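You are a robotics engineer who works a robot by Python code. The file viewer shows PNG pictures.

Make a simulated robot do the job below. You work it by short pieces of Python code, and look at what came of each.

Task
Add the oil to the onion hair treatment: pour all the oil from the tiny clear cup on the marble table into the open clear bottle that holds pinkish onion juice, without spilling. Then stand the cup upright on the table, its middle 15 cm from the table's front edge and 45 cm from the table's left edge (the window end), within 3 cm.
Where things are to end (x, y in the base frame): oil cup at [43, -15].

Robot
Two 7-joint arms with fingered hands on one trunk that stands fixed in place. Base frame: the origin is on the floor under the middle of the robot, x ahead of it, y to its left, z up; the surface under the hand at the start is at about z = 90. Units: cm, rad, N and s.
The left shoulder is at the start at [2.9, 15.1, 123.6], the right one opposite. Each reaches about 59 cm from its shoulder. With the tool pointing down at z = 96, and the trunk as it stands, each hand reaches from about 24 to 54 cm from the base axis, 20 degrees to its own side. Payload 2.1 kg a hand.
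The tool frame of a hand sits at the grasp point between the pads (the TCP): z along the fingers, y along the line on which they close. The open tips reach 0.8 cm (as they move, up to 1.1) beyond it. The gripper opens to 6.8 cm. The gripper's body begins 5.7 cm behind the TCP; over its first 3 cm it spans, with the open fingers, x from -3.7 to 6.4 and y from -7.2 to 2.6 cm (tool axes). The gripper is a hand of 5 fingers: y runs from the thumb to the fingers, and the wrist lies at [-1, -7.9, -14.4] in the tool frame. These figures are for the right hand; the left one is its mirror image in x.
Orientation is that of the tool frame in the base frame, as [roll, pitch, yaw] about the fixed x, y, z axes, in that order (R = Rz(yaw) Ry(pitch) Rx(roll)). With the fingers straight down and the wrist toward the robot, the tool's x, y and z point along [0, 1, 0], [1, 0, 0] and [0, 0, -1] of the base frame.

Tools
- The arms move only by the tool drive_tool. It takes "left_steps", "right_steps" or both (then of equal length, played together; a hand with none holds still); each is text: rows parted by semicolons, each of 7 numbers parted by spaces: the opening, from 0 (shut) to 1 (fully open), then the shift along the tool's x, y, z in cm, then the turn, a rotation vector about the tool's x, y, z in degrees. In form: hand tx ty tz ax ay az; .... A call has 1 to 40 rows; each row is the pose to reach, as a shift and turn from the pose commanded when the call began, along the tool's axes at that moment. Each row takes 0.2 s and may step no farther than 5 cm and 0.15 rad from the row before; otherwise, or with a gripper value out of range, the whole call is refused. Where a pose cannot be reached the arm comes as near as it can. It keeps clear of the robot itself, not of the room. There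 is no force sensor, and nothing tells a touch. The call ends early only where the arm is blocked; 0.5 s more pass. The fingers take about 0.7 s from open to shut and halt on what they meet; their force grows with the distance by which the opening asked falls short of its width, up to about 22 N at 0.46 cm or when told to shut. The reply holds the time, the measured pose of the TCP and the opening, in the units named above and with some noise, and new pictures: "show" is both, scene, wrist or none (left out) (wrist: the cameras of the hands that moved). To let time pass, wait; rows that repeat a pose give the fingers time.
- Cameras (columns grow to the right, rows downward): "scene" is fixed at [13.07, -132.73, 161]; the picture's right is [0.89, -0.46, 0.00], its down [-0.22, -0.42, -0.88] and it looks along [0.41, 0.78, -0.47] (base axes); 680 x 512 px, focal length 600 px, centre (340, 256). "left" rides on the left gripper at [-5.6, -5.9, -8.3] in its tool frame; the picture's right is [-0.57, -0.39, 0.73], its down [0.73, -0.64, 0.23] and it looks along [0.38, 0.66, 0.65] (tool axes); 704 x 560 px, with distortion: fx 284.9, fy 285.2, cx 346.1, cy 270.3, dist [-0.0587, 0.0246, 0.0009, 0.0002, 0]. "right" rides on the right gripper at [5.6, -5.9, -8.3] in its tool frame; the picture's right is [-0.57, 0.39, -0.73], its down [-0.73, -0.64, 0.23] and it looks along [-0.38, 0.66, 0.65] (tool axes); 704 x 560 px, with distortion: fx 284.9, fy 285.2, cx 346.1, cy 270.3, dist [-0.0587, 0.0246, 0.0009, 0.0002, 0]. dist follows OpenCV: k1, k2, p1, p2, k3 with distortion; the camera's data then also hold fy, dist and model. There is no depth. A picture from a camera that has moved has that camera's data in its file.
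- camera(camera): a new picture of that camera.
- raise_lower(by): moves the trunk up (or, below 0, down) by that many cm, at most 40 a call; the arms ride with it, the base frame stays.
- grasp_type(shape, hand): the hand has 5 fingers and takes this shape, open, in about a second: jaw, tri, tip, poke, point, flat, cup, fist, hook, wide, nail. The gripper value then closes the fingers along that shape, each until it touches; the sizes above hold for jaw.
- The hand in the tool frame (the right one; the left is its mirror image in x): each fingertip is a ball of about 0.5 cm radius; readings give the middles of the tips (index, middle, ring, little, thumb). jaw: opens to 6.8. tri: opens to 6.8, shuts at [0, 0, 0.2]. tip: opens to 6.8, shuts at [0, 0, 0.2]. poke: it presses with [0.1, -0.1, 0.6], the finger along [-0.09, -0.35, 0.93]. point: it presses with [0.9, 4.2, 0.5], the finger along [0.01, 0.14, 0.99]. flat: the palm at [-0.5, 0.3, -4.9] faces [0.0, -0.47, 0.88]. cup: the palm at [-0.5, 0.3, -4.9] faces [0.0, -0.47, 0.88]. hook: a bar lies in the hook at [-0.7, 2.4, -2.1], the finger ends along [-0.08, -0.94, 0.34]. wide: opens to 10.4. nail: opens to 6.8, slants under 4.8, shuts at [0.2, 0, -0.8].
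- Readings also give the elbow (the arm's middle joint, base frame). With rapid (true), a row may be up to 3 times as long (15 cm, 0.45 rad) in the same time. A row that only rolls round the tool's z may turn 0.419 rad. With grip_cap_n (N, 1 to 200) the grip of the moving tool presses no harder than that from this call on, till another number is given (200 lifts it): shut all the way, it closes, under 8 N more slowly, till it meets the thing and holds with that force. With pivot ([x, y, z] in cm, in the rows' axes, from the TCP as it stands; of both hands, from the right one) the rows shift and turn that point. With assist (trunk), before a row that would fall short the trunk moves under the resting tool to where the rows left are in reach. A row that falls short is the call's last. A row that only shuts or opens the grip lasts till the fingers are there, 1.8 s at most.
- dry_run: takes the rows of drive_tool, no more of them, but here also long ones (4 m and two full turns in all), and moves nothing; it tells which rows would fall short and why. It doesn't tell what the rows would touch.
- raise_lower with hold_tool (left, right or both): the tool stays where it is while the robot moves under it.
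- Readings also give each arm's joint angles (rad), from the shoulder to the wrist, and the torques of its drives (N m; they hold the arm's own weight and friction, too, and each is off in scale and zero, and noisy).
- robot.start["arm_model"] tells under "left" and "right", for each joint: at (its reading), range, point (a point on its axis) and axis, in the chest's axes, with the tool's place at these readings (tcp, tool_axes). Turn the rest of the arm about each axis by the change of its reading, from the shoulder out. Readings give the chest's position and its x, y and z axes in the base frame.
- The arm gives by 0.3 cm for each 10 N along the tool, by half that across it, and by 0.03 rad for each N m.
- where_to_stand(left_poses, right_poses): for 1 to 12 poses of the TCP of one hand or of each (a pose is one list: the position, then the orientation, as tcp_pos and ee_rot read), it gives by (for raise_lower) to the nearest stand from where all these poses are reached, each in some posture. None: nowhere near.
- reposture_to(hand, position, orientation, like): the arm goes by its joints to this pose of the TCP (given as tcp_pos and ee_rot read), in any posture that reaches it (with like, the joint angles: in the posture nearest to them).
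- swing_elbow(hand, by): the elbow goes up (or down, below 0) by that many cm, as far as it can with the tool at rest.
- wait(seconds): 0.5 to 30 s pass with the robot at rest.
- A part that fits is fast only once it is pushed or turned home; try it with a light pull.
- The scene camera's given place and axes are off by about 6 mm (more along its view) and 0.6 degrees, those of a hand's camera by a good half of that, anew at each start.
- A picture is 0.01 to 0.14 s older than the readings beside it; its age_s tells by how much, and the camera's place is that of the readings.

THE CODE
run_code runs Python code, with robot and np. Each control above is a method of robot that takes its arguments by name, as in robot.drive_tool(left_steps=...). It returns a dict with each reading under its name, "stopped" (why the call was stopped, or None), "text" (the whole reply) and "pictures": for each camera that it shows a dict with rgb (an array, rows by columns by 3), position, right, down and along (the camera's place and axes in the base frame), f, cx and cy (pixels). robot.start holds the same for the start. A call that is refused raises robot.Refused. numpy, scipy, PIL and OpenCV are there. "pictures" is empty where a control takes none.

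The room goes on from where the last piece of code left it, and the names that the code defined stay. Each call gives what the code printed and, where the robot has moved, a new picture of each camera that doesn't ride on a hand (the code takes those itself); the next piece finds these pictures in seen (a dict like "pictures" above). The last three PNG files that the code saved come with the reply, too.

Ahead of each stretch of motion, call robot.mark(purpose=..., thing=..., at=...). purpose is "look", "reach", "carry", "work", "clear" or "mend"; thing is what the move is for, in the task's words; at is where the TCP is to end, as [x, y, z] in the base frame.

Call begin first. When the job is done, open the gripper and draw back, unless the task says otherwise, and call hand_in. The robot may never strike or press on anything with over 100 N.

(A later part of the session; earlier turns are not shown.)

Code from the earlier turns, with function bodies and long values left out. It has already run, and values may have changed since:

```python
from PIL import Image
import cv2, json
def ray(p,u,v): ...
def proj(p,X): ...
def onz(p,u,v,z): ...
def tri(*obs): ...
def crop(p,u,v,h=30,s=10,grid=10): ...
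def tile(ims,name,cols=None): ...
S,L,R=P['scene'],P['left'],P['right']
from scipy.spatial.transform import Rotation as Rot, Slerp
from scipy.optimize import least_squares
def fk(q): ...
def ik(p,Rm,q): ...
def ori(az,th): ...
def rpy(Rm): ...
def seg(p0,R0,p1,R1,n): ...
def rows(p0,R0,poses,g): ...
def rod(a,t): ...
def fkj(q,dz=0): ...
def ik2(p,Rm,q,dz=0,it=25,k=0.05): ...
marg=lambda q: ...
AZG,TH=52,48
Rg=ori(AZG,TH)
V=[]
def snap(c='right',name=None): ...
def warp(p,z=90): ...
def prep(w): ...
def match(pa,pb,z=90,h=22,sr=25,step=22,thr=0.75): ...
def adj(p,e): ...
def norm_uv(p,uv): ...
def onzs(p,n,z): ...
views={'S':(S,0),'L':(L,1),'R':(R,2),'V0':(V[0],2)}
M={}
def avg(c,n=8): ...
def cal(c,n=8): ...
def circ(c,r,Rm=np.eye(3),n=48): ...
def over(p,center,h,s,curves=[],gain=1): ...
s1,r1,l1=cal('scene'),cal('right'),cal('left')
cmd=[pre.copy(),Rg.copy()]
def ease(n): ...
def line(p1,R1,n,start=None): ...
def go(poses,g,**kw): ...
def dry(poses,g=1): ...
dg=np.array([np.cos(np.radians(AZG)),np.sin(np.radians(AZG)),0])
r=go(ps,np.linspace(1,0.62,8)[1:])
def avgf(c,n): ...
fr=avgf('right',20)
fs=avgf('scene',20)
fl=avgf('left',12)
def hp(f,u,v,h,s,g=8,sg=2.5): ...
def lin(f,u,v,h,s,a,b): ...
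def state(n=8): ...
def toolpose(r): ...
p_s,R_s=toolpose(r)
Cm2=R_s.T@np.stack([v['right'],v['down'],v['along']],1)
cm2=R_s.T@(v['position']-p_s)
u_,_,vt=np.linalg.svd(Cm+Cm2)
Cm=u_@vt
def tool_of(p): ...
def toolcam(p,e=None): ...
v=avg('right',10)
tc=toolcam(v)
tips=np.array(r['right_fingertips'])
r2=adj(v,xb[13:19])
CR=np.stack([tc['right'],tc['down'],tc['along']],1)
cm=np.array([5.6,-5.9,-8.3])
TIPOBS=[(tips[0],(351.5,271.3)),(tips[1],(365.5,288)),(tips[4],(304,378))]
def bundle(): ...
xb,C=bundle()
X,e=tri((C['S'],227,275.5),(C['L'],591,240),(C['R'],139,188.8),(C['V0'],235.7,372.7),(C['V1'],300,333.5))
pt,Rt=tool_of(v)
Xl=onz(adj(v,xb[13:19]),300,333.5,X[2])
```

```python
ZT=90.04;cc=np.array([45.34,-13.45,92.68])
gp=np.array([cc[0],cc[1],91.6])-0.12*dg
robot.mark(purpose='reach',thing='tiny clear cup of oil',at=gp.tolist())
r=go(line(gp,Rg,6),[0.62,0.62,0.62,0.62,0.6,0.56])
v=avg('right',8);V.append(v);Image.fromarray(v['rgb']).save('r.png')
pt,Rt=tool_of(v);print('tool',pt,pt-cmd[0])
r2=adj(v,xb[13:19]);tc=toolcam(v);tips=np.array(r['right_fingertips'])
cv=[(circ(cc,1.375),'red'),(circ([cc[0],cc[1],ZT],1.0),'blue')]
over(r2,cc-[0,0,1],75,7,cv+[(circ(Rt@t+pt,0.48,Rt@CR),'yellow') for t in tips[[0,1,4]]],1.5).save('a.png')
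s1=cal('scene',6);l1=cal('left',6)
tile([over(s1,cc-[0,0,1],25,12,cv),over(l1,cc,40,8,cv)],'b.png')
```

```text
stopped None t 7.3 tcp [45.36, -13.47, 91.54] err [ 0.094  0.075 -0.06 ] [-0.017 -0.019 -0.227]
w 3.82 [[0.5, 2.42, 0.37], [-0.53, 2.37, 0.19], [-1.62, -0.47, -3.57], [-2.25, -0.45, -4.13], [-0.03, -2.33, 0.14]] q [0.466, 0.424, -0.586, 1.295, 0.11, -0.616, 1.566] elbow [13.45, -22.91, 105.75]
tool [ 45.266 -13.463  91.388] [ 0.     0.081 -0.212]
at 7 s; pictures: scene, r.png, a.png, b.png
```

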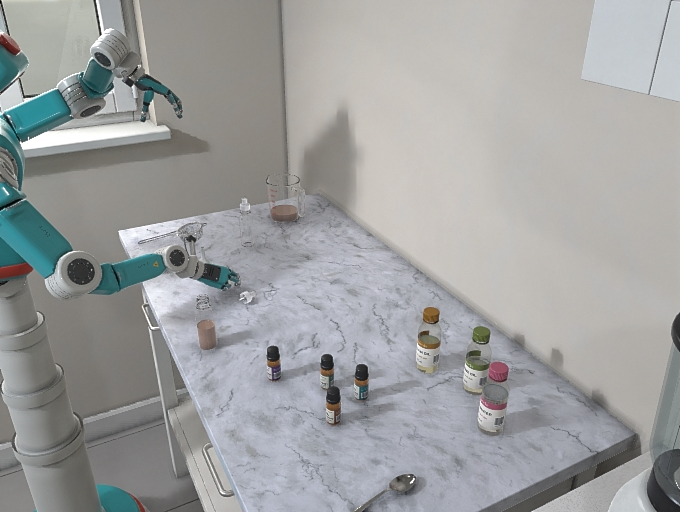

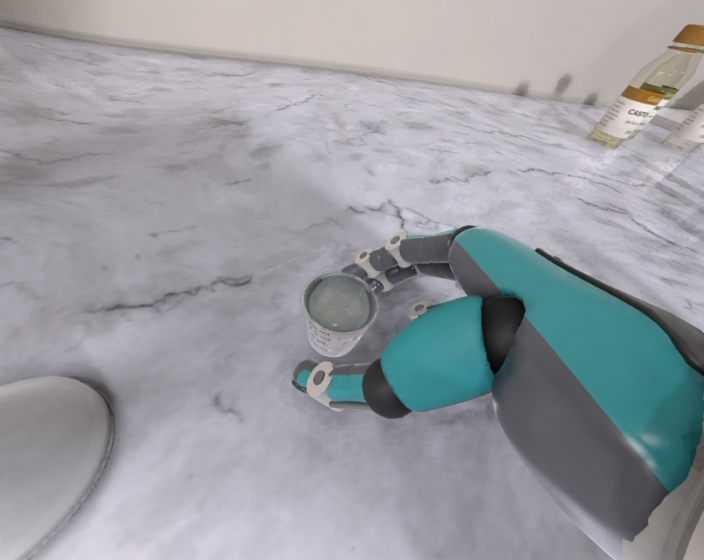

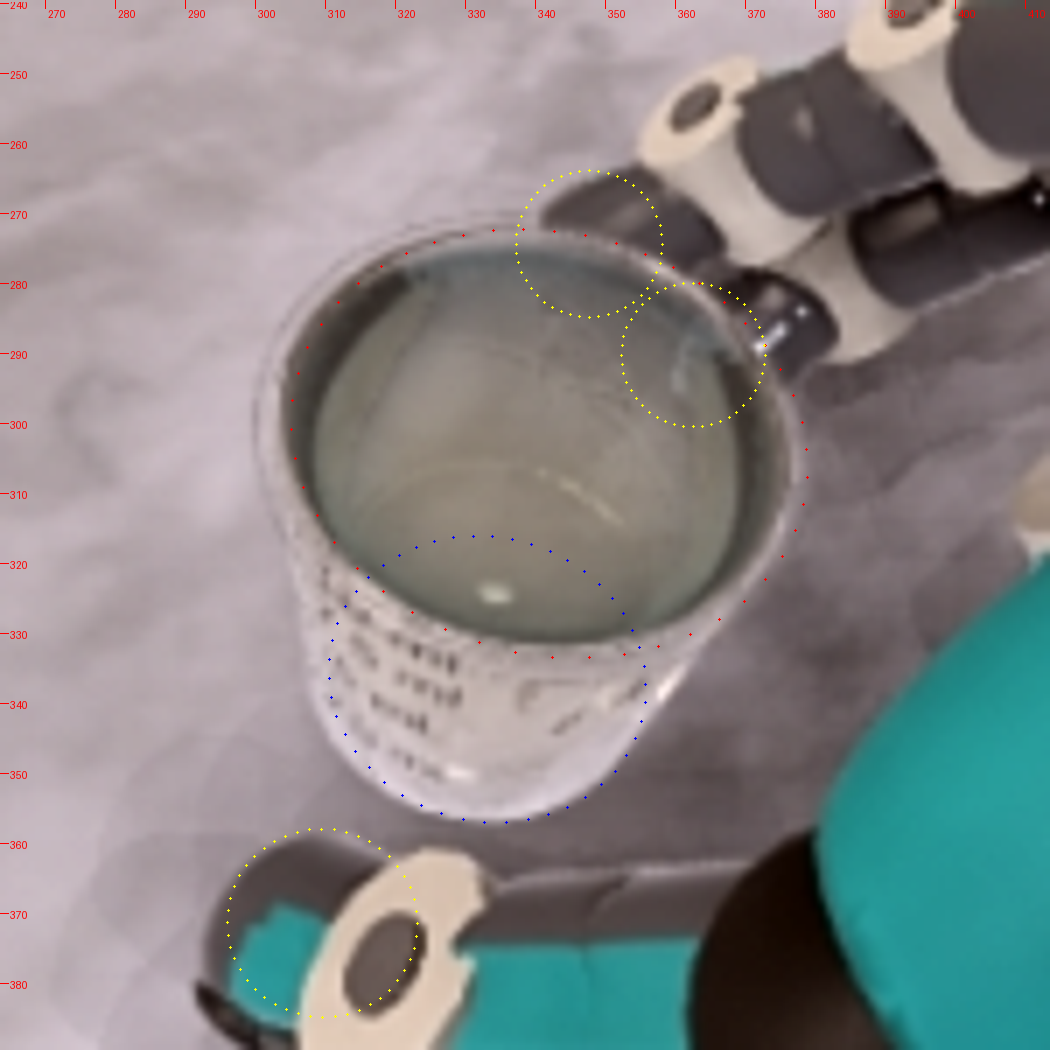

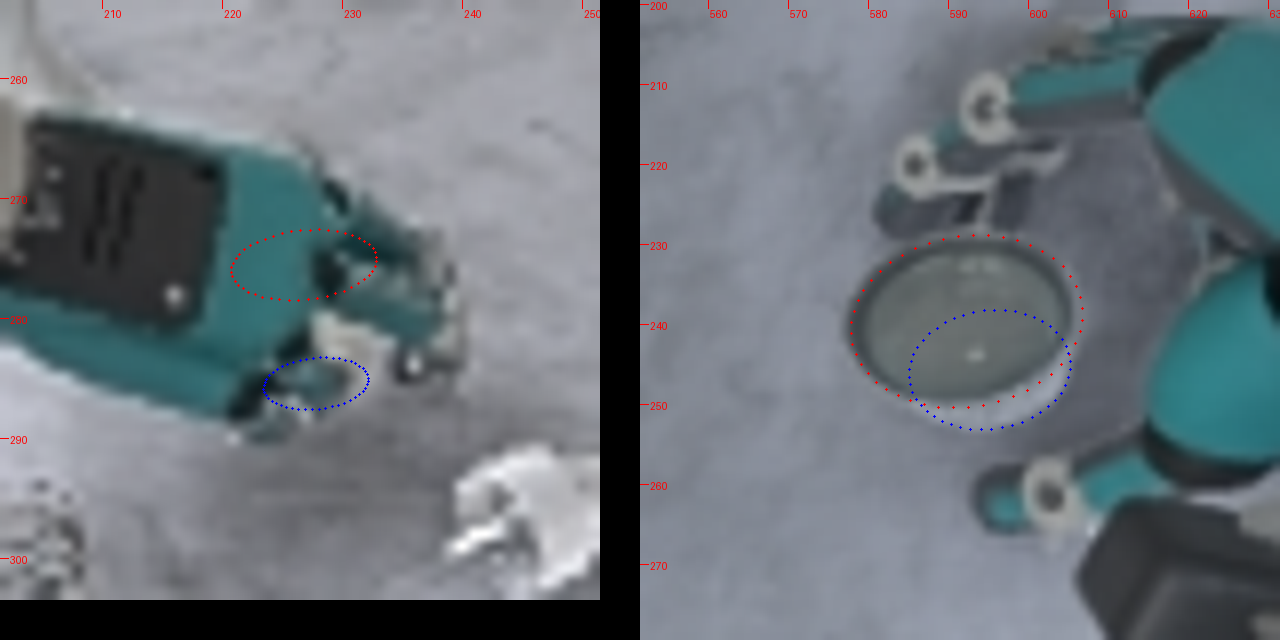

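```python
def edge_pts(p,c,rad,Rm,n=72,span=5,sign=1,sel=None):
    # strongest dark->bright step outward near a predicted circle
    G=cv2.GaussianBlur(p['rgb'].mean(2).astype('f4'),(0,0),0.7)
    uv=proj(p,circ(c,rad,Rm,n));u0=proj(p,c)[0];out=[]
    for k,a in enumerate(uv):
        if sel is not None and not sel(a-u0):continue
        d=(a-u0)/np.linalg.norm(a-u0);s=np.arange(-span,span+.01,.1);P_=a+s[:,None]*d
        g=cv2.remap(G,P_[None,:,0].astype('f4'),P_[None,:,1].astype('f4'),cv2.INTER_CUBIC)[0]
        dg_=sign*(g[6:]-g[:-6]);i=dg_.argmax();out.append(P_[i+3])
    return np.array(out)
def fitcirc(p,pts,c0,nrm,rad=None,fixz=None):
    n=norm_uv(p,pts);d=n@np.stack([p['right'],p['down'],p['along']])
    def f(x):
        c=x[:3];t=((c-p['position'])@nrm)/(d@nrm);Q=p['position']+d*t[:,None]
        e=np.linalg.norm(Q-c,axis=1)-x[3]
        return np.r_[e,5*(x[3]-rad) if rad else 0,5*(c@nrm-fixz) if fixz is not None else 0]
    s=least_squares(f,np.r_[c0,rad or 1.3],loss='soft_l1',f_scale=0.02);return s.x,np.median(np.abs(s.fun))
ez=np.array([0,0,1.])
for nm in ('V0','V1'):
    pts=edge_pts(C[nm],X,1.37,np.eye(3),span=3);print(nm,fitcirc(C[nm],pts,X,ez,fixz=92.68))
pts=edge_pts(r2,cc+[-.0,.08,0],1.375,np.eye(3),span=3.5,sel=lambda a:a[1]>-15)
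f1=fitcirc(r2,pts,cc,ez,fixz=92.68);print(f1,'tool',Rt.T@(f1[0][:3]-pt))
f2=fitcirc(r2,pts,cc,ez,rad=1.36);print(f2,'tool',Rt.T@(f2[0][:3]-pt))
yg=Rg[:,1]
for f in (f1,f2):print('cup axis from TCP: along d %.2f, along y %.2f, rim above %.2f'%((f[0][:3]-pt)@dg,(f[0][:3]-pt)@yg,f[0][2]-pt[2]))
for nm,a,b in [('thumb',(306.3,373),(596.7,261.5)),('index',(350,274),(584.2,226))]:
    T,e=tri((r2,*a),(l1,*b));print(nm,T,e,Rt.T@(T-pt))
ptsl=edge_pts(l1,cc,1.37,np.eye(3),span=2);fl_=fitcirc(l1,ptsl,cc,ez,fixz=92.68);print('left',fl_)
tw=tips@Rt.T+pt;print(tw[[0,1,4]]);print(proj(l1,tw[[0,1,4]]))
for nm,b,z in [('thumb',(596.7,261.5),tw[4,2]),('index',(584.2,226),tw[0,2])]:
    T=onz(l1,*b,z)-fl_[0][:3];print(nm,'from cup axis (left cam): d %.2f y %.2f'%(T@dg,T@yg))
for nm,b,z in [('thumb',(306.3,373),tw[4,2]),('index',(350,274),tw[0,2])]:
    T=onz(r2,*b,z)-f1[0][:3];print(nm,'from cup axis (right cam): d %.2f y %.2f'%(T@dg,T@yg))
```

```text
V0 (array([ 45.396, -13.424,  92.68 ,   1.349]), np.float64(0.012791060349728878))
V1 (array([ 45.392, -13.416,  92.68 ,   1.346]), np.float64(0.015749157326831575))
(array([ 45.383, -13.369,  92.68 ,   1.341]), np.float64(0.009260101732435855)) tool [ 0.972  0.034 -0.863]
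(array([ 45.46 , -13.406,  92.568,   1.36 ]), np.float64(0.009210596245341374)) tool [ 0.911  0.118 -0.768]
cup axis from TCP: along d 0.15, along y 0.03, rim above 1.29
cup axis from TCP: along d 0.16, along y 0.12, rim above 1.18
thumb [ 43.581 -11.899  90.908] [0.01, 0.01] [-0.18  -2.293  0.481]
index [ 47.58  -14.57   91.439] [0.03, 0.03] [0.45  2.503 0.34 ]
left (array([ 45.425, -13.419,  92.68 ,   1.341]), np.float64(0.014593667571311753))
[[ 47.551 -14.474  91.45 ]
 [ 46.963 -15.14   90.895]
 [ 43.48  -11.966  91.262]]
[[583.984 226.572]
 [593.43  226.38 ]
 [597.493 260.949]]
thumb from cup axis (left cam): d 0.03 y -2.48
index from cup axis (left cam): d 0.44 y 2.40
thumb from cup axis (right cam): d 0.01 y -2.47
index from cup axis (right cam): d 0.38 y 2.47
at 7 s; pictures: none, as the robot has not moved
```

```python
robot.mark(purpose='reach',thing='tiny clear cup of oil',at=gp.tolist())
r=go([(gp,Rg)],0,grip_cap_n=4)
v=avg('right',8);V.append(v)
pt,Rt=tool_of(v);print('tool',pt,pt-cmd[0])
r2=adj(v,xb[13:19]);tc=toolcam(v);tips=np.array(r['right_fingertips'])
cc=f1[0][:3].copy()
cv=[(circ(cc,1.345),'red'),(circ([cc[0],cc[1],ZT],1.0),'blue')]
over(r2,cc-[0,0,1],75,7,cv+[(circ(Rt@t+pt,0.48,Rt@CR),'yellow') for t in tips[[0,1,4]]],1.5).save('a.png')
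l1=cal('left',6)
tile([over(l1,cc,40,8,cv)],'b.png')
```

```text
stopped None t 8.8 tcp [45.33, -13.46, 91.56] err [ 0.064  0.085 -0.04 ] [-0.017 -0.019 -0.227]
w 1.99 [[0.61, 1.36, 0.27], [-0.61, 1.25, 0.2], [-1.57, -0.53, -3.9], [-2.42, -0.51, -4.32], [0.02, -1.6, 0.17]] q [0.464, 0.424, -0.586, 1.299, 0.108, -0.62, 1.566] elbow [13.3, -22.89, 105.81]
tool [ 45.232 -13.457  91.408] [-0.034  0.087 -0.192]
at 9 s; pictures: scene, a.png, b.png
```

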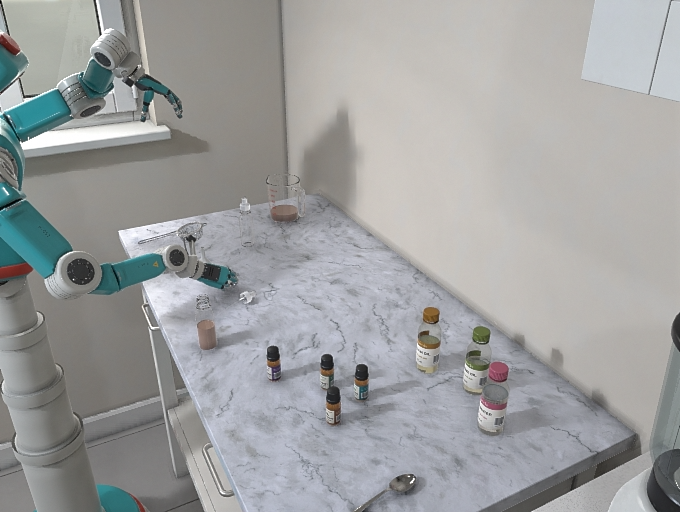

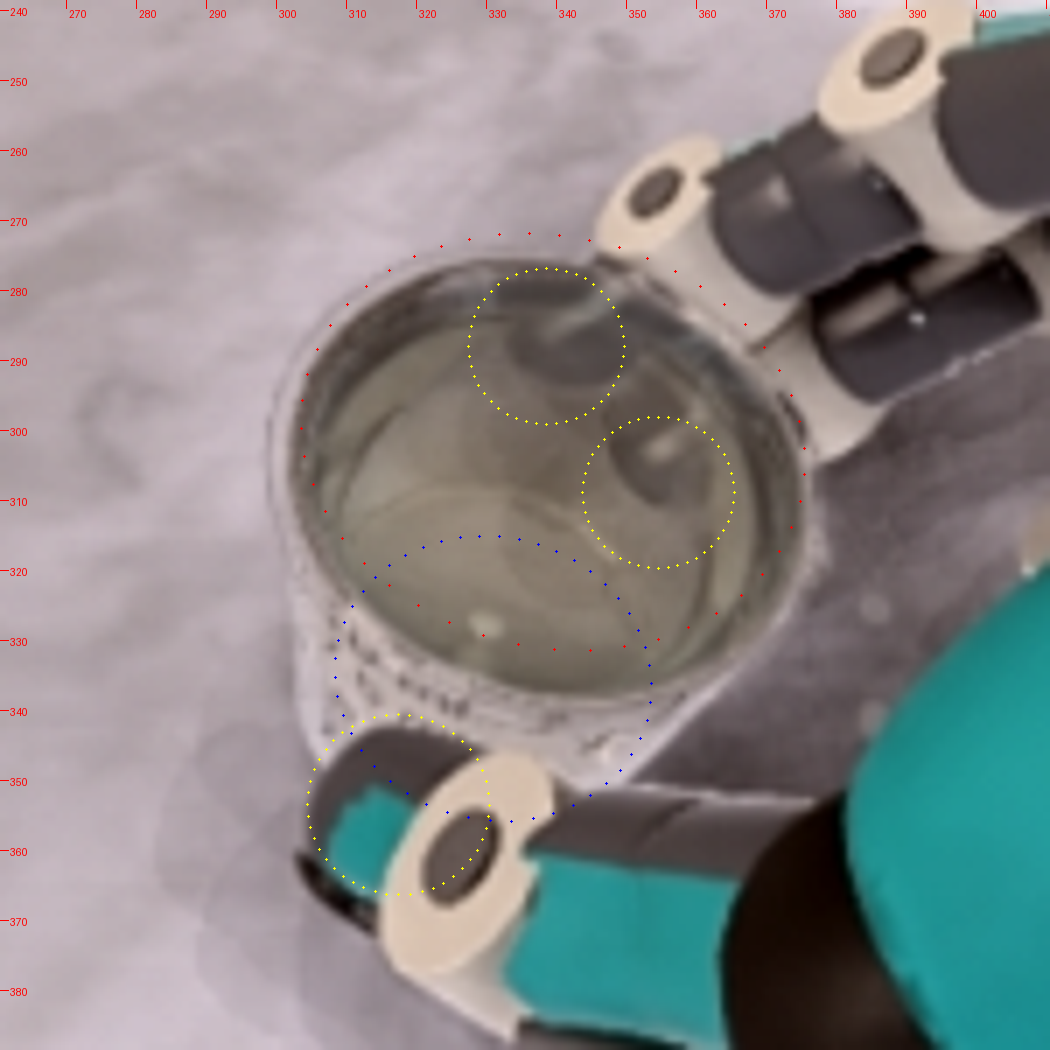

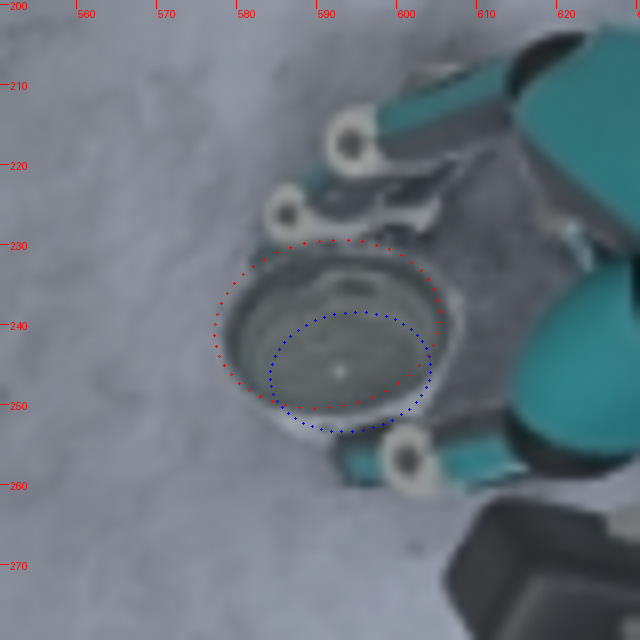

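```python
def fitrim(obs,c0,n0,rad=1.345,wr=30):
    D=[(p,norm_uv(p,pts)@np.stack([p['right'],p['down'],p['along']]),w) for p,pts,w in obs]
    a=np.cross(n0,[0.3,0.9,0.1]);a/=np.linalg.norm(a);b=np.cross(n0,a)
    def N(x):n=n0+x[3]*a+x[4]*b;return n/np.linalg.norm(n)
    def f(x):
        c=x[:3];n=N(x);o=[]
        for p,d,w in D:
            t=((c-p['position'])@n)/(d@n);Q=p['position']+d*t[:,None];o.append(w*(np.linalg.norm(Q-c,axis=1)-x[5]))
        return np.r_[np.concatenate(o),wr*(x[5]-rad)]
    s=least_squares(f,np.r_[c0,0,0,rad],loss='soft_l1',f_scale=0.015)
    return s.x[:3],N(s.x),np.median(np.abs(s.fun))
def frame(n):
    a=np.cross([0.3,0.9,0.1],n);a/=np.linalg.norm(a);return np.stack([a,np.cross(n,a),n],1)
c0=cc-0.25*yg-0.05*dg;n0=ez.copy()
for it in range(3):
    pts=edge_pts(r2,c0,1.345,frame(n0),span=2.5,sel=lambda a:not(a[0]>3 and a[1]<3))
    c0,n0,e=fitrim([(r2,pts,1)],c0,n0);print(c0,n0,e,'tilt d,y',np.degrees([n0@dg,n0@yg]),'shift',(c0-cc)@dg,(c0-cc)@yg,(c0-cc)[2])
# same fit on the picture before closing, as a control
rb=adj(V[2],xb[13:19]);pb=edge_pts(rb,cc,1.345,np.eye(3),span=2.5,sel=lambda a:not(a[0]>3 and a[1]<3))
cb,nb,e=fitrim([(rb,pb,1)],cc,ez);print('before',cb,nb,e,np.degrees([nb@dg,nb@yg]))
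ptsl=edge_pts(l1,c0,1.345,frame(n0),span=1.5)
print('left only',fitrim([(l1,ptsl,1)],c0,n0))
cv=[(circ(c0,1.345,frame(n0)),'red'),(circ(c0-2.64*n0,1.0,frame(n0)),'blue')]
tile([over(rb,cc-[0,0,1],62,6,[],2.2),over(r2,cc-[0,0,1],62,6,cv,2.2)],'a.png')
Image.fromarray(v['rgb']).save('r.png')
```

```text
[ 45.089 -13.246  92.805] [-0.004 -0.02   1.   ] 0.012890210327041962 tilt d,y [-1.021  0.526] shift -0.08412527093156454 -0.306708068162325 0.12494658889394827
[ 45.075 -13.246  92.817] [-0.006 -0.03   1.   ] 0.010040813229477363 tilt d,y [-1.548  0.774] shift -0.09289862315578826 -0.318389154757454 0.13735754603251848
[ 45.088 -13.248  92.796] [-0.011 -0.026  1.   ] 0.011397097793836686 tilt d,y [-1.579  0.423] shift -0.08645093321746238 -0.30600811573763703 0.11569313905580714
before [ 45.375 -13.364  92.687] [ 0.007 -0.024  1.   ] 0.008661221483789006 [-0.854  1.185]
left only (array([ 45.229, -13.343,  92.562]), array([-0.012, -0.105,  0.994]), np.float64(0.015129236083528008))
at 9 s; pictures: a.png, r.png
```

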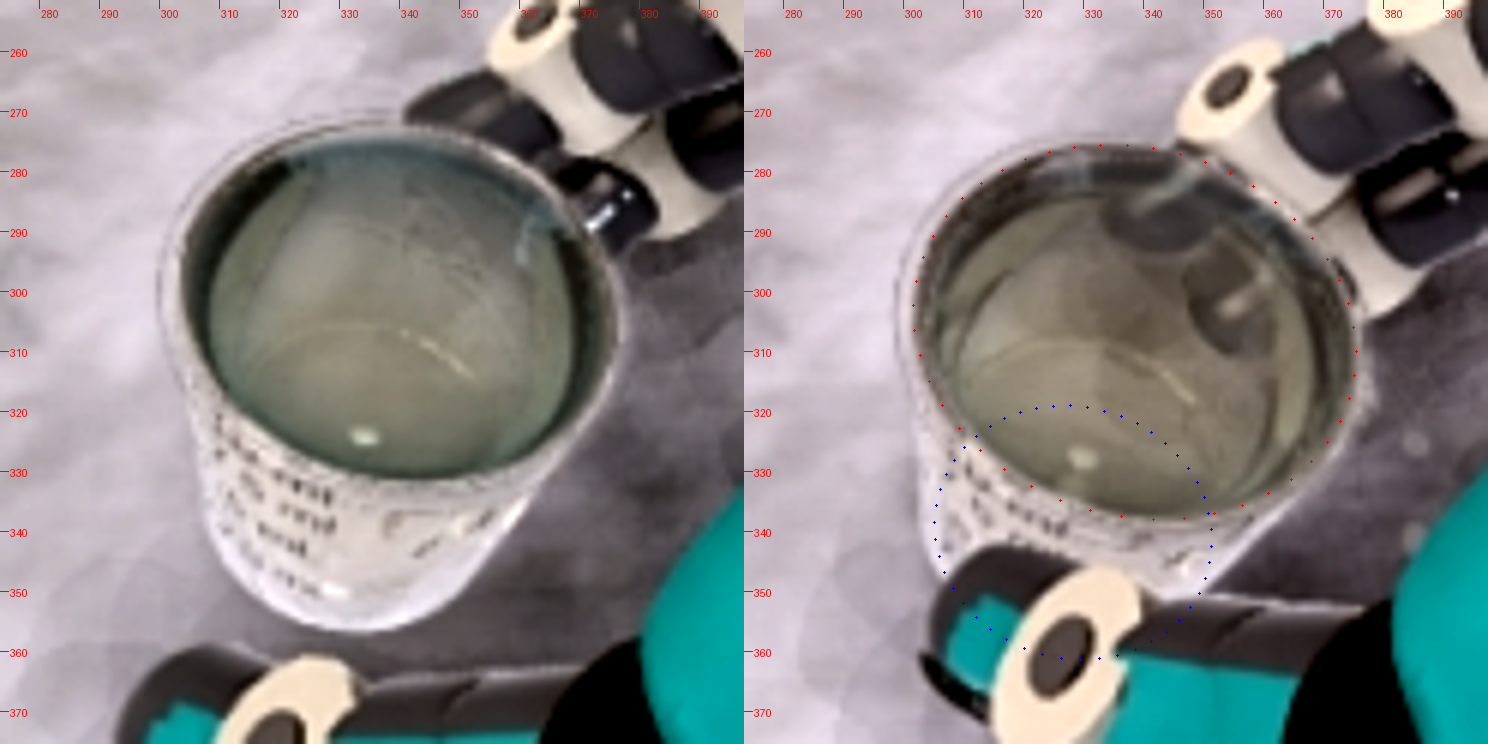

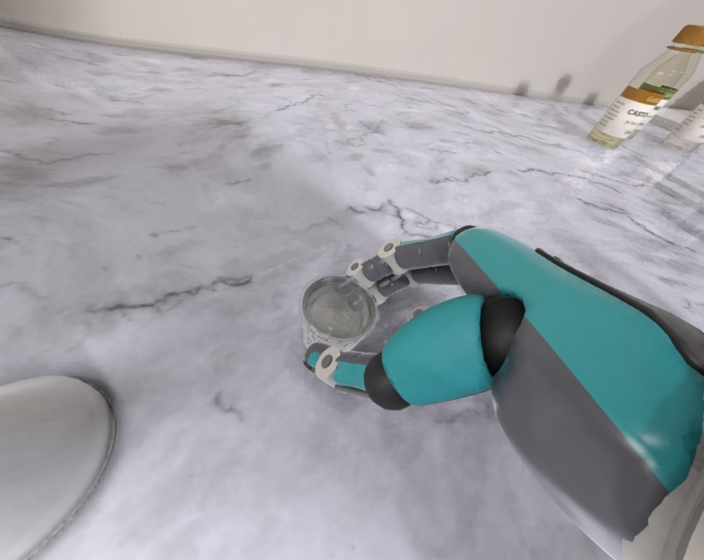

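```python
cupT=Rt.T@(c0-pt);nT=Rt.T@n0;print('cup rim in tool',cupT,nT)
def mj(n):
    s=np.linspace(0,1,n+1)[1:];return 10*s**3-15*s**4+6*s**5
def sm(n):
    s=np.linspace(0,1,n+1)[1:];return 3*s**2-2*s**3
up=gp+[0,0,7]
robot.mark(purpose='carry',thing='tiny clear cup of oil',at=[34,-36,105])
r=go([(gp+(up-gp)*s,Rg) for s in sm(9)],0)
v=avg('right',8);V.append(v);Image.fromarray(v['rgb']).save('r.png')
pt,Rt=tool_of(v);print('tool',pt,pt-cmd[0])
def cupfit(v,c,n,span=2.5):
    tc=toolcam(v)
    for it in range(3):
        pts=edge_pts(tc,c,1.345,frame(n),span=span,sel=lambda a:not(a[0]>3 and a[1]<3))
        c,n,e=fitrim([(tc,pts,1)],c,n)
    return c,n,e
c1,n1,e=cupfit(v,cupT,nT);print(c1,n1,e,Rt@n1)
tc=toolcam(v)
cv=[(circ(c1,1.345,frame(n1)),'red'),(circ(c1-2.64*n1,1.0,frame(n1)),'blue')]
tile([over(tc,c1-n1,62,6,[],2.2),over(tc,c1-n1,62,6,cv,2.2)],'a.png')
l1=cal('left',6);s1=cal('scene',6)
tile([over(l1,cc+[0,0,2],60,6,[],1.5),over(s1,cc+[0,0,2],45,8,[],1.3)],'b.png')
```

```text
cup rim in tool [ 0.983 -0.241 -0.983] [ 0.647  0.008 -0.762]
stopped None t 11.6 tcp [45.35, -13.61, 98.62] err [ 0.084 -0.065  0.02 ] [-0.017 -0.019 -0.227]
w 1.92 [[0.61, 1.36, 0.27], [-0.61, 1.25, 0.2], [-1.68, -0.52, -4.03], [-2.43, -0.53, -4.41], [0.02, -1.6, 0.17]] q [0.522, 0.543, -0.576, 1.609, 0.234, -0.913, 1.562] elbow [13.97, -25.32, 107.2]
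tool [ 45.345 -13.658  98.649] [ 0.079 -0.113  0.049]
[ 0.983 -0.235 -0.989] [ 0.638  0.008 -0.77 ] 0.014253113801939388 [-0.019 -0.036  0.999]
at 12 s; pictures: scene, r.png, a.png, b.png
```

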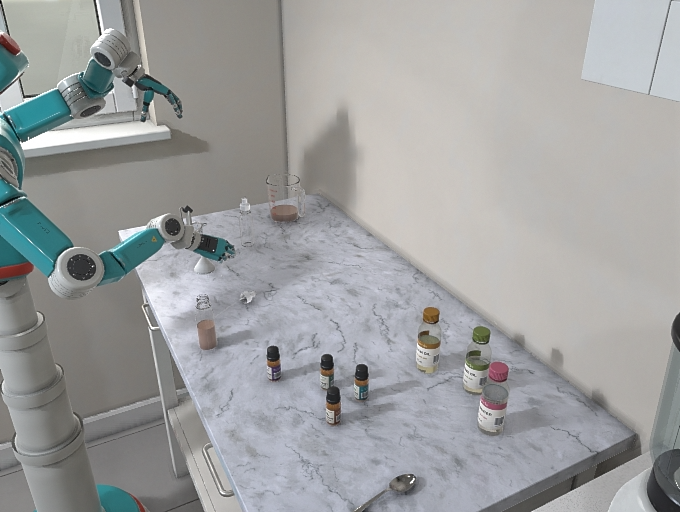

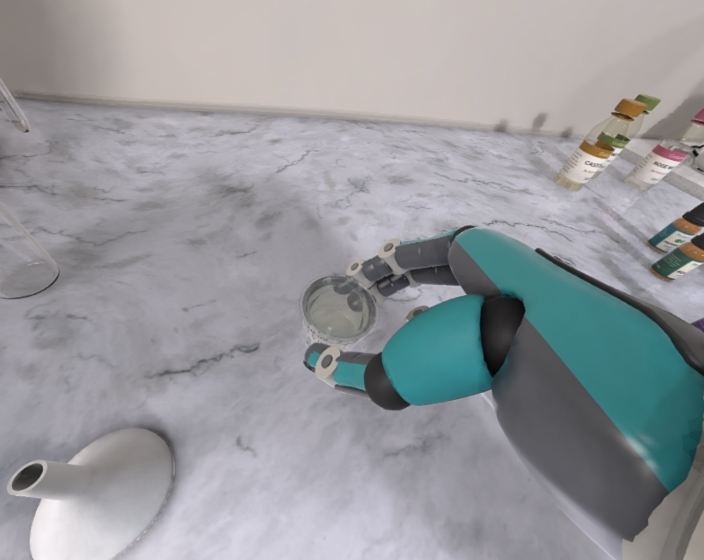

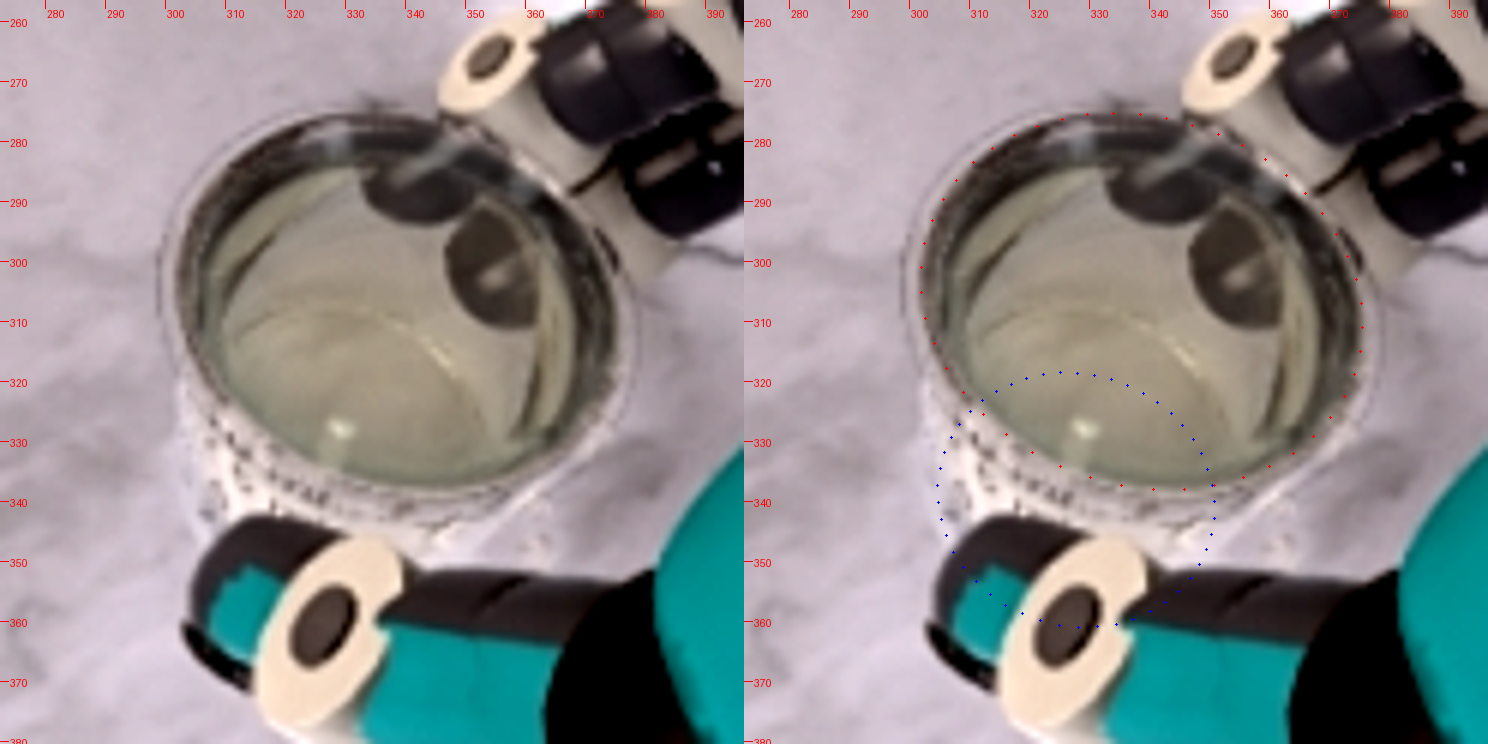

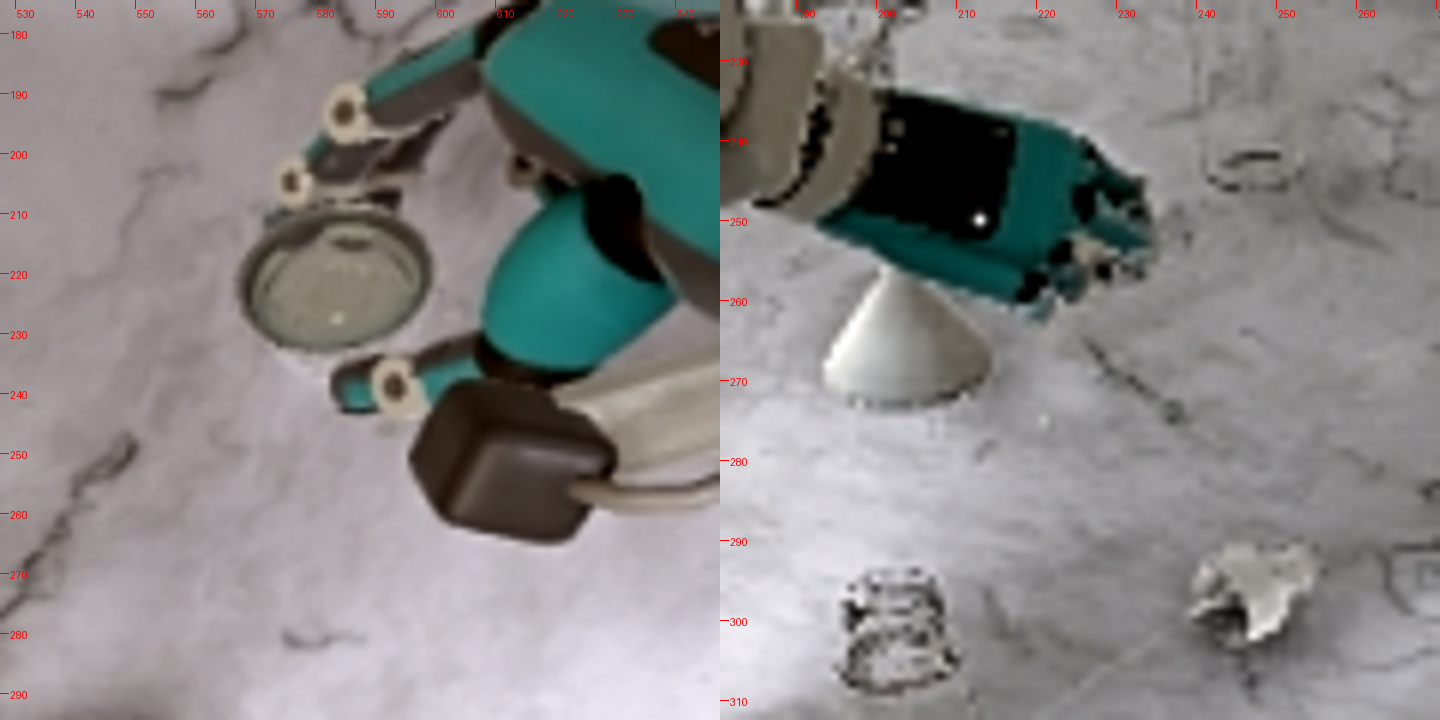

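```python
AZP=75;dp=np.array([np.cos(np.radians(AZP)),np.sin(np.radians(AZP)),0]);yp=np.cross(dp,ez)
cT=(cupT+c1)/2;nT=Rg.T@(ez-0.017*dg-0.012*yg);nT/=np.linalg.norm(nT)
fT=np.cross(nT,[0,1,0]);fT*=np.sign(fT@(Rg.T@dg))/np.linalg.norm(fT)
lipT=cT+1.42*fT
B=np.array([34.49,-34.17,101.23])
def pp_(ph,s,h,lat=0):
    Rm=ori(AZP,TH+ph);return B+s*dp+h*ez+lat*yp-Rm@lipT,Rm
hov=pp_(0,-0.9,4.2);print(hov[0])
n=20;s_=np.linspace(0,1,n+1)[1:];ss=lambda s:3*np.clip(s,0,1)**2-2*np.clip(s,0,1)**3
a0=cmd[0].copy();path=[]
for s in s_:
    w=ss(s);p=a0+(hov[0]-a0)*w;p[2]=a0[2]+(hov[0][2]+0.8-a0[2])*ss(s/0.55)-0.8*ss((s-0.7)/0.3)
    path.append((p,ori(AZG+(AZP-AZG)*w,TH)))
dry(path+[pp_(ph,-0.5,1.0) for ph in range(10,121,10)],0)
q=np.array(r['right_joint angles'])
for p,Rm in path[1::2]+[pp_(ph,-0.5,1.0) for ph in range(10,121,10)]:
    q,e,pts=ik2(p,Rm,q,0,12,0.03);print(p.round(1),q.round(2),round(e,2),pts[3].round(0))
```

```text
[ 34.101 -36.541 104.015]
every row is in reach
right fingertips at the last pose, as now bent (base frame): [[35.8, -35.7, 103.6], [35.6, -35.8, 104.8], [34.9, -31.6, 106.6], [35.0, -31.4, 107.5], [32.9, -34.9, 104.2]]
[ 45.  -14.2  99.1] [ 0.53  0.57 -0.57  1.6   0.29 -0.89  1.53] 0.0 [ 14. -26. 108.]
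[ 44.1 -15.9 100.5] [ 0.52  0.67 -0.54  1.67  0.4  -0.89  1.48] 0.0 [ 13. -28. 109.]
[ 42.9 -18.5 102.1] [ 0.49  0.82 -0.5   1.74  0.58 -0.86  1.41] 0.0 [ 12. -30. 110.]
[ 41.3 -21.6 103.7] [ 0.45  1.   -0.46  1.77  0.81 -0.77  1.29] 0.0 [ 10. -33. 113.]
[ 39.7 -25.  104.7] [ 0.38  1.19 -0.44  1.74  1.12 -0.63  1.08] 0.0 [  8. -35. 116.]
[ 38.  -28.4 104.8] [ 0.3   1.33 -0.42  1.66  1.55 -0.52  0.7 ] 0.0 [  7. -36. 118.]
[ 36.5 -31.6 104.8] [ 0.16  1.39 -0.31  1.53  1.97 -0.55  0.26] 0.0 [  6. -36. 119.]
[ 35.3 -34.1 104.6] [ 0.06  1.37 -0.19  1.39  2.16 -0.67 -0.01] 0.0 [  5. -36. 119.]
[ 34.4 -35.9 104.2] [ 0.07  1.33 -0.13  1.27  2.19 -0.8  -0.14] 0.0 [  5. -36. 118.]
[ 34.1 -36.5 104. ] [ 0.08  1.3  -0.1   1.22  2.17 -0.86 -0.18] 0.0 [  6. -36. 118.]
[ 34.1 -36.4 101.1] [ 0.09  1.31 -0.21  1.31  1.99 -0.72 -0.1 ] 0.0 [  6. -36. 118.]
[ 34.1 -36.5 101.4] [ 0.12  1.41 -0.31  1.45  1.75 -0.63  0.13] 0.0 [  6. -37. 120.]
[ 34.1 -36.6 101.8] [ 0.21  1.45 -0.41  1.56  1.42 -0.67  0.39] 0.0 [  6. -37. 120.]
[ 34.1 -36.7 102.1] [ 0.29  1.43 -0.43  1.66  1.12 -0.81  0.57] 0.0 [  6. -37. 120.]
[ 34.1 -36.7 102.5] [ 0.36  1.38 -0.46  1.74  0.88 -1.    0.64] 0.0 [  7. -36. 119.]
[ 34.1 -36.6 102.8] [ 0.44  1.3  -0.5   1.8   0.68 -1.19  0.64] 0.0 [  8. -36. 118.]
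[ 34.1 -36.5 103.1] [ 0.51  1.22 -0.57  1.84  0.49 -1.36  0.61] 0.0 [  9. -35. 117.]
[ 34.2 -36.3 103.5] [ 0.58  1.15 -0.66  1.85  0.32 -1.51  0.57] 0.0 [ 10. -34. 116.]
[ 34.2 -36.1 103.7] [ 0.63  1.07 -0.75  1.84  0.15 -1.62  0.51] 0.0 [ 11. -33. 115.]
[ 34.3 -35.8 103.9] [ 0.67  1.   -0.85  1.81 -0.02 -1.71  0.44] 0.0 [ 12. -33. 114.]
[ 34.4 -35.5 104.1] [ 0.7   0.94 -0.95  1.75 -0.18 -1.78  0.38] 0.0 [ 13. -32. 113.]
[ 34.5 -35.2 104.2] [ 0.72  0.88 -1.03  1.67 -0.33 -1.83  0.32] 0.0 [ 14. -31. 112.]
at 12 s; pictures: scene
```

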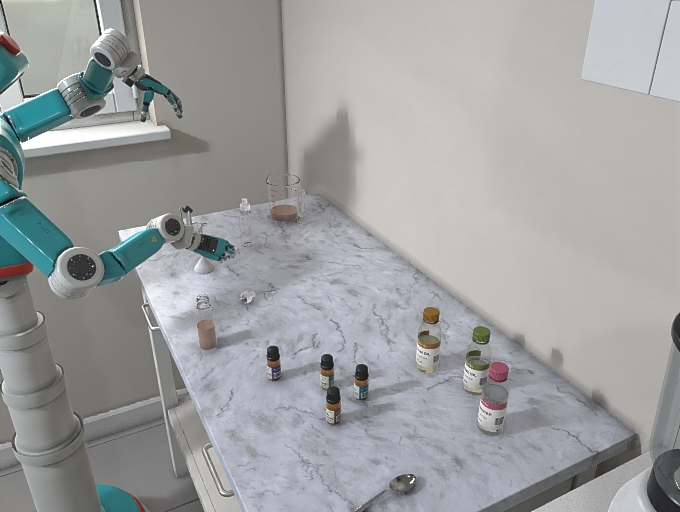

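```python
hov=pp_(0,-1.3,4.0)
n=26;path=[]
for s in np.linspace(0,1,n+1)[1:]:
    w=ss(s);p=a0+(hov[0]-a0)*w;p[2]=a0[2]+(hov[0][2]+1.0-a0[2])*ss(s/0.55)-1.0*ss((s-0.7)/0.3)
    path.append((p,ori(AZG+(AZP-AZG)*w,TH)))
robot.mark(purpose='carry',thing='tiny clear cup of oil',at=hov[0].tolist())
r=go(path,0)
v=avg('right',10);V.append(v);Image.fromarray(v['rgb']).save('r.png')
pt,Rt=tool_of(v);print('tool',pt,pt-cmd[0],np.degrees(Rot.from_matrix(Rt@cmd[1].T).as_rotvec()))
c1,n1,e=cupfit(v,cT,nT);print(c1,n1,e,Rt@n1)
r2=adj(v,xb[13:19])
cv=[(circ(B,1.17),'red'),(circ(B,0.95),'yellow')]
tile([over(r2,B,50,7,[],1.5),over(r2,B,50,7,cv,1.5)],'a.png')
```

```text
stopped None t 18.5 tcp [34.04, -36.94, 103.87] err [ 0.042 -0.013  0.055] [ 0.127  0.256 -0.263]
w 1.94 [[0.61, 1.36, 0.27], [-0.61, 1.25, 0.2], [-1.68, -0.52, -4.03], [-2.43, -0.53, -4.41], [0.02, -1.6, 0.17]] q [-0.007, 1.325, -0.056, 1.246, 2.224, -0.831, -0.195] elbow [4.74, -36.16, 117.95]
tool [ 34.165 -36.837 103.722] [ 0.168  0.09  -0.093] [ 0.238  0.14  -0.24 ]
[ 0.917 -0.173 -0.952] [ 0.641 -0.058 -0.765] 0.016001177387879983 [-0.063 -0.023  0.998]
at 19 s; pictures: scene, r.png, a.png
```

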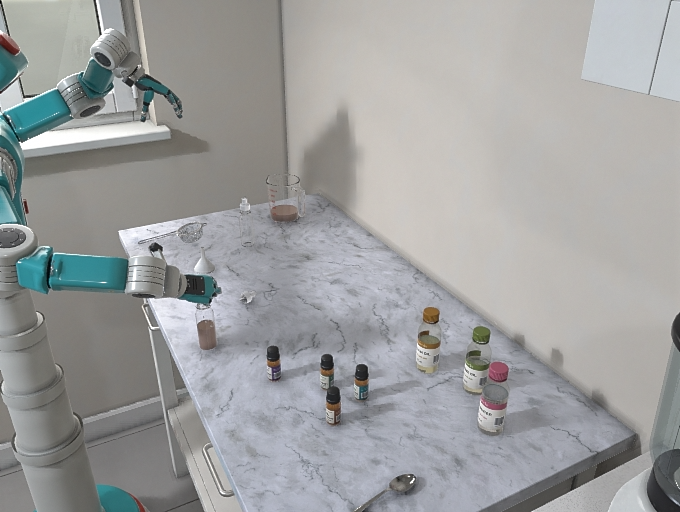

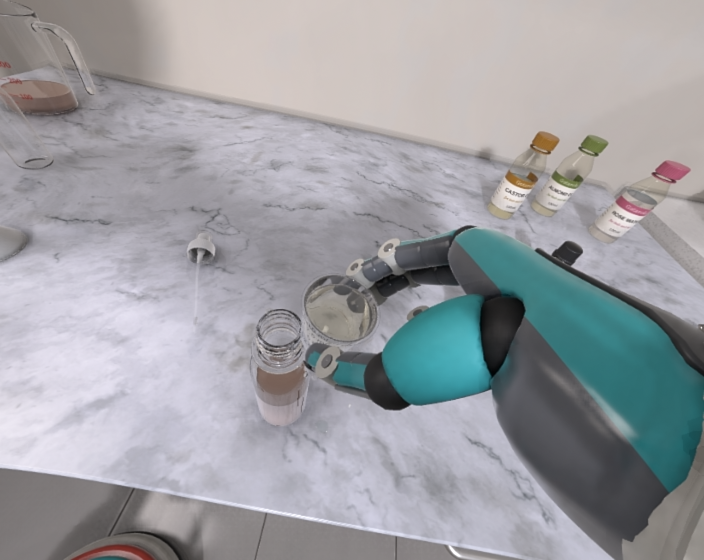

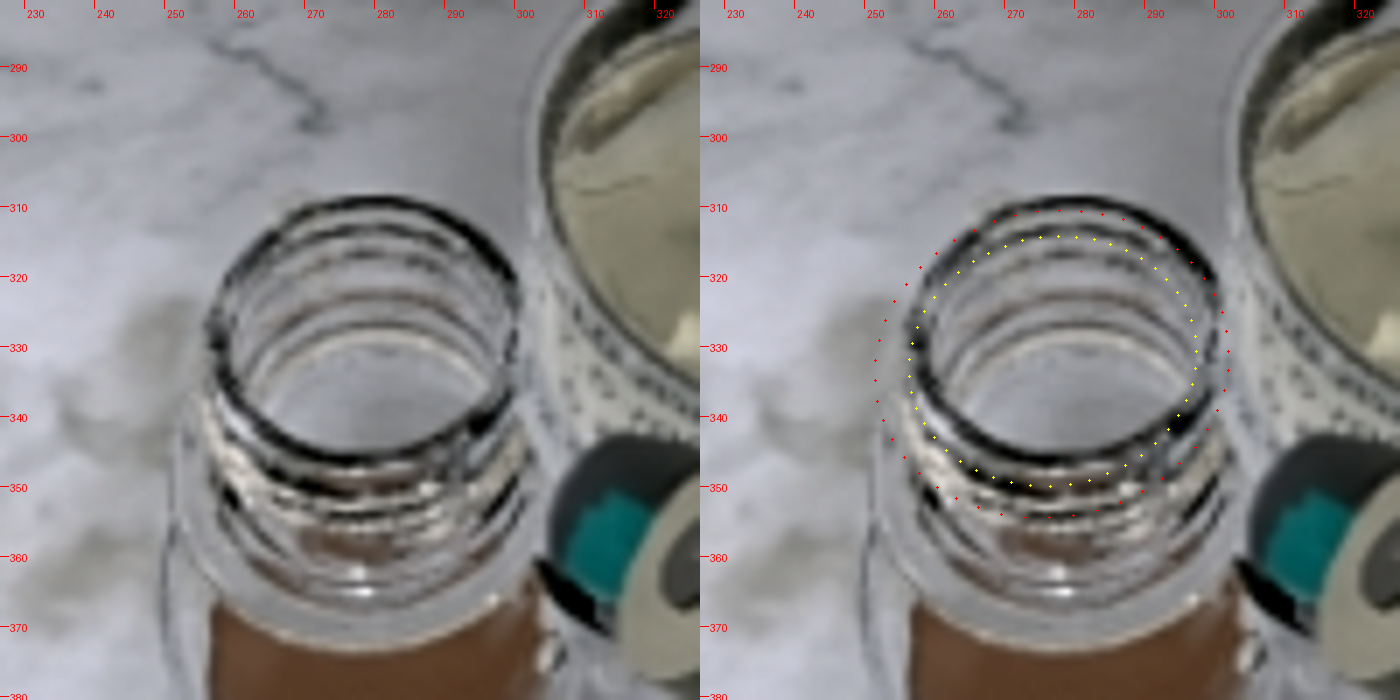

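```python
views['V5']=(v,2)
for a in ('V0','R','L','S'):M[a,'V5']=match(views[a][0],v,90.04,thr=0.8);print(len(M[a,'V5']))
xb_old=xb.copy()
xb,C=bundle()
def ridge_pts(p,c,rad,Rm=np.eye(3),n=72,span=3,sel=None):
    G=cv2.GaussianBlur(p['rgb'].mean(2).astype('f4'),(0,0),0.6)
    uv=proj(p,circ(c,rad,Rm,n));u0=proj(p,c)[0];out=[]
    for a in uv:
        if sel is not None and not sel(a-u0):continue
        d=(a-u0)/np.linalg.norm(a-u0);s=np.arange(-span,span+.01,.1);P_=a+s[:,None]*d
        g=cv2.remap(G,P_[None,:,0].astype('f4'),P_[None,:,1].astype('f4'),cv2.INTER_CUBIC)[0]
        out.append(P_[g.argmin()])
    return np.array(out)
Bn,e=tri((C['S'],202,297),(C['R'],218.7,341.5),(C['V5'],278.8,327.9));print(Bn,e)
print(tri((C['R'],218.7,341.5),(C['V5'],278.8,327.9)))
pa=ridge_pts(C['V5'],Bn,1.0,span=2.5);pb=ridge_pts(C['R'],Bn,1.0,span=2)
for nm,pts in (('V5',pa),('R',pb)):print(nm,fitcirc(C[nm],pts,Bn,ez,fixz=Bn[2]))
cv=[(circ(Bn,1.0),'red')]
tile([over(C['V5'],Bn,36,7,cv,1.3),over(C['R'],Bn,18,14,cv,1.3),over(C['S'],Bn,14,18,cv,1.3)],'a.png')
tc=toolcam(v);cv=[(circ(cT,1.345,frame(nT)),'red'),(circ(cT-2.64*nT,1.0,frame(nT)),'blue')]
tile([over(toolcam(V[4]),cT-nT,55,6,cv,1.8),over(tc,cT-nT,55,6,cv,1.8)],'b.png')
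```

```text
189
277
177
232
z 90.03076450331143 0.10097367929721587
[[-0.277  0.115  0.292  0.008  0.001 -0.   ]
 [ 0.205 -0.108  0.102 -0.003 -0.001  0.002]
 [-0.284  0.223 -0.027  0.001 -0.     0.001]]
tips [ 0.038  0.706  1.027  0.374 -0.175 -0.57 ]
[[-0.     0.    -0.     0.    -0.    -0.   ]
 [ 0.021 -0.011  0.01  -0.001 -0.     0.001]
 [-0.006  0.074 -0.058  0.002  0.002 -0.001]
 [ 0.049 -0.059  0.175  0.001 -0.002  0.001]
 [-0.096 -0.082 -0.084 -0.    -0.001 -0.   ]
 [-0.047  0.061 -0.049 -0.002  0.    -0.   ]]
('R', 'V0') 0.13; ('L', 'V0') 0.12; ('L', 'R') 0.08; ('S', 'R') 0.13; ('S', 'L') 0.19; ('S', 'V0') 0.22; ('V0', 'V1') 0.15; ('R', 'V1') 0.15; ('L', 'V1') 0.19; ('V0', 'V5') 0.09; ('R', 'V5') 0.13; ('L', 'V5') 0.1; ('S', 'V5') 0.15; 
[ 34.544 -34.177 101.235] [0.01, 0.02, 0.01]
(array([ 34.527, -34.174, 101.264]), [0.02, 0.02])
V5 (array([ 34.61 , -34.182, 101.235,   0.998]), np.float64(0.011980240719244084))
R (array([ 34.514, -34.157, 101.235,   1.014]), np.float64(0.025405185393610696))
at 19 s; pictures: a.png, b.png
```

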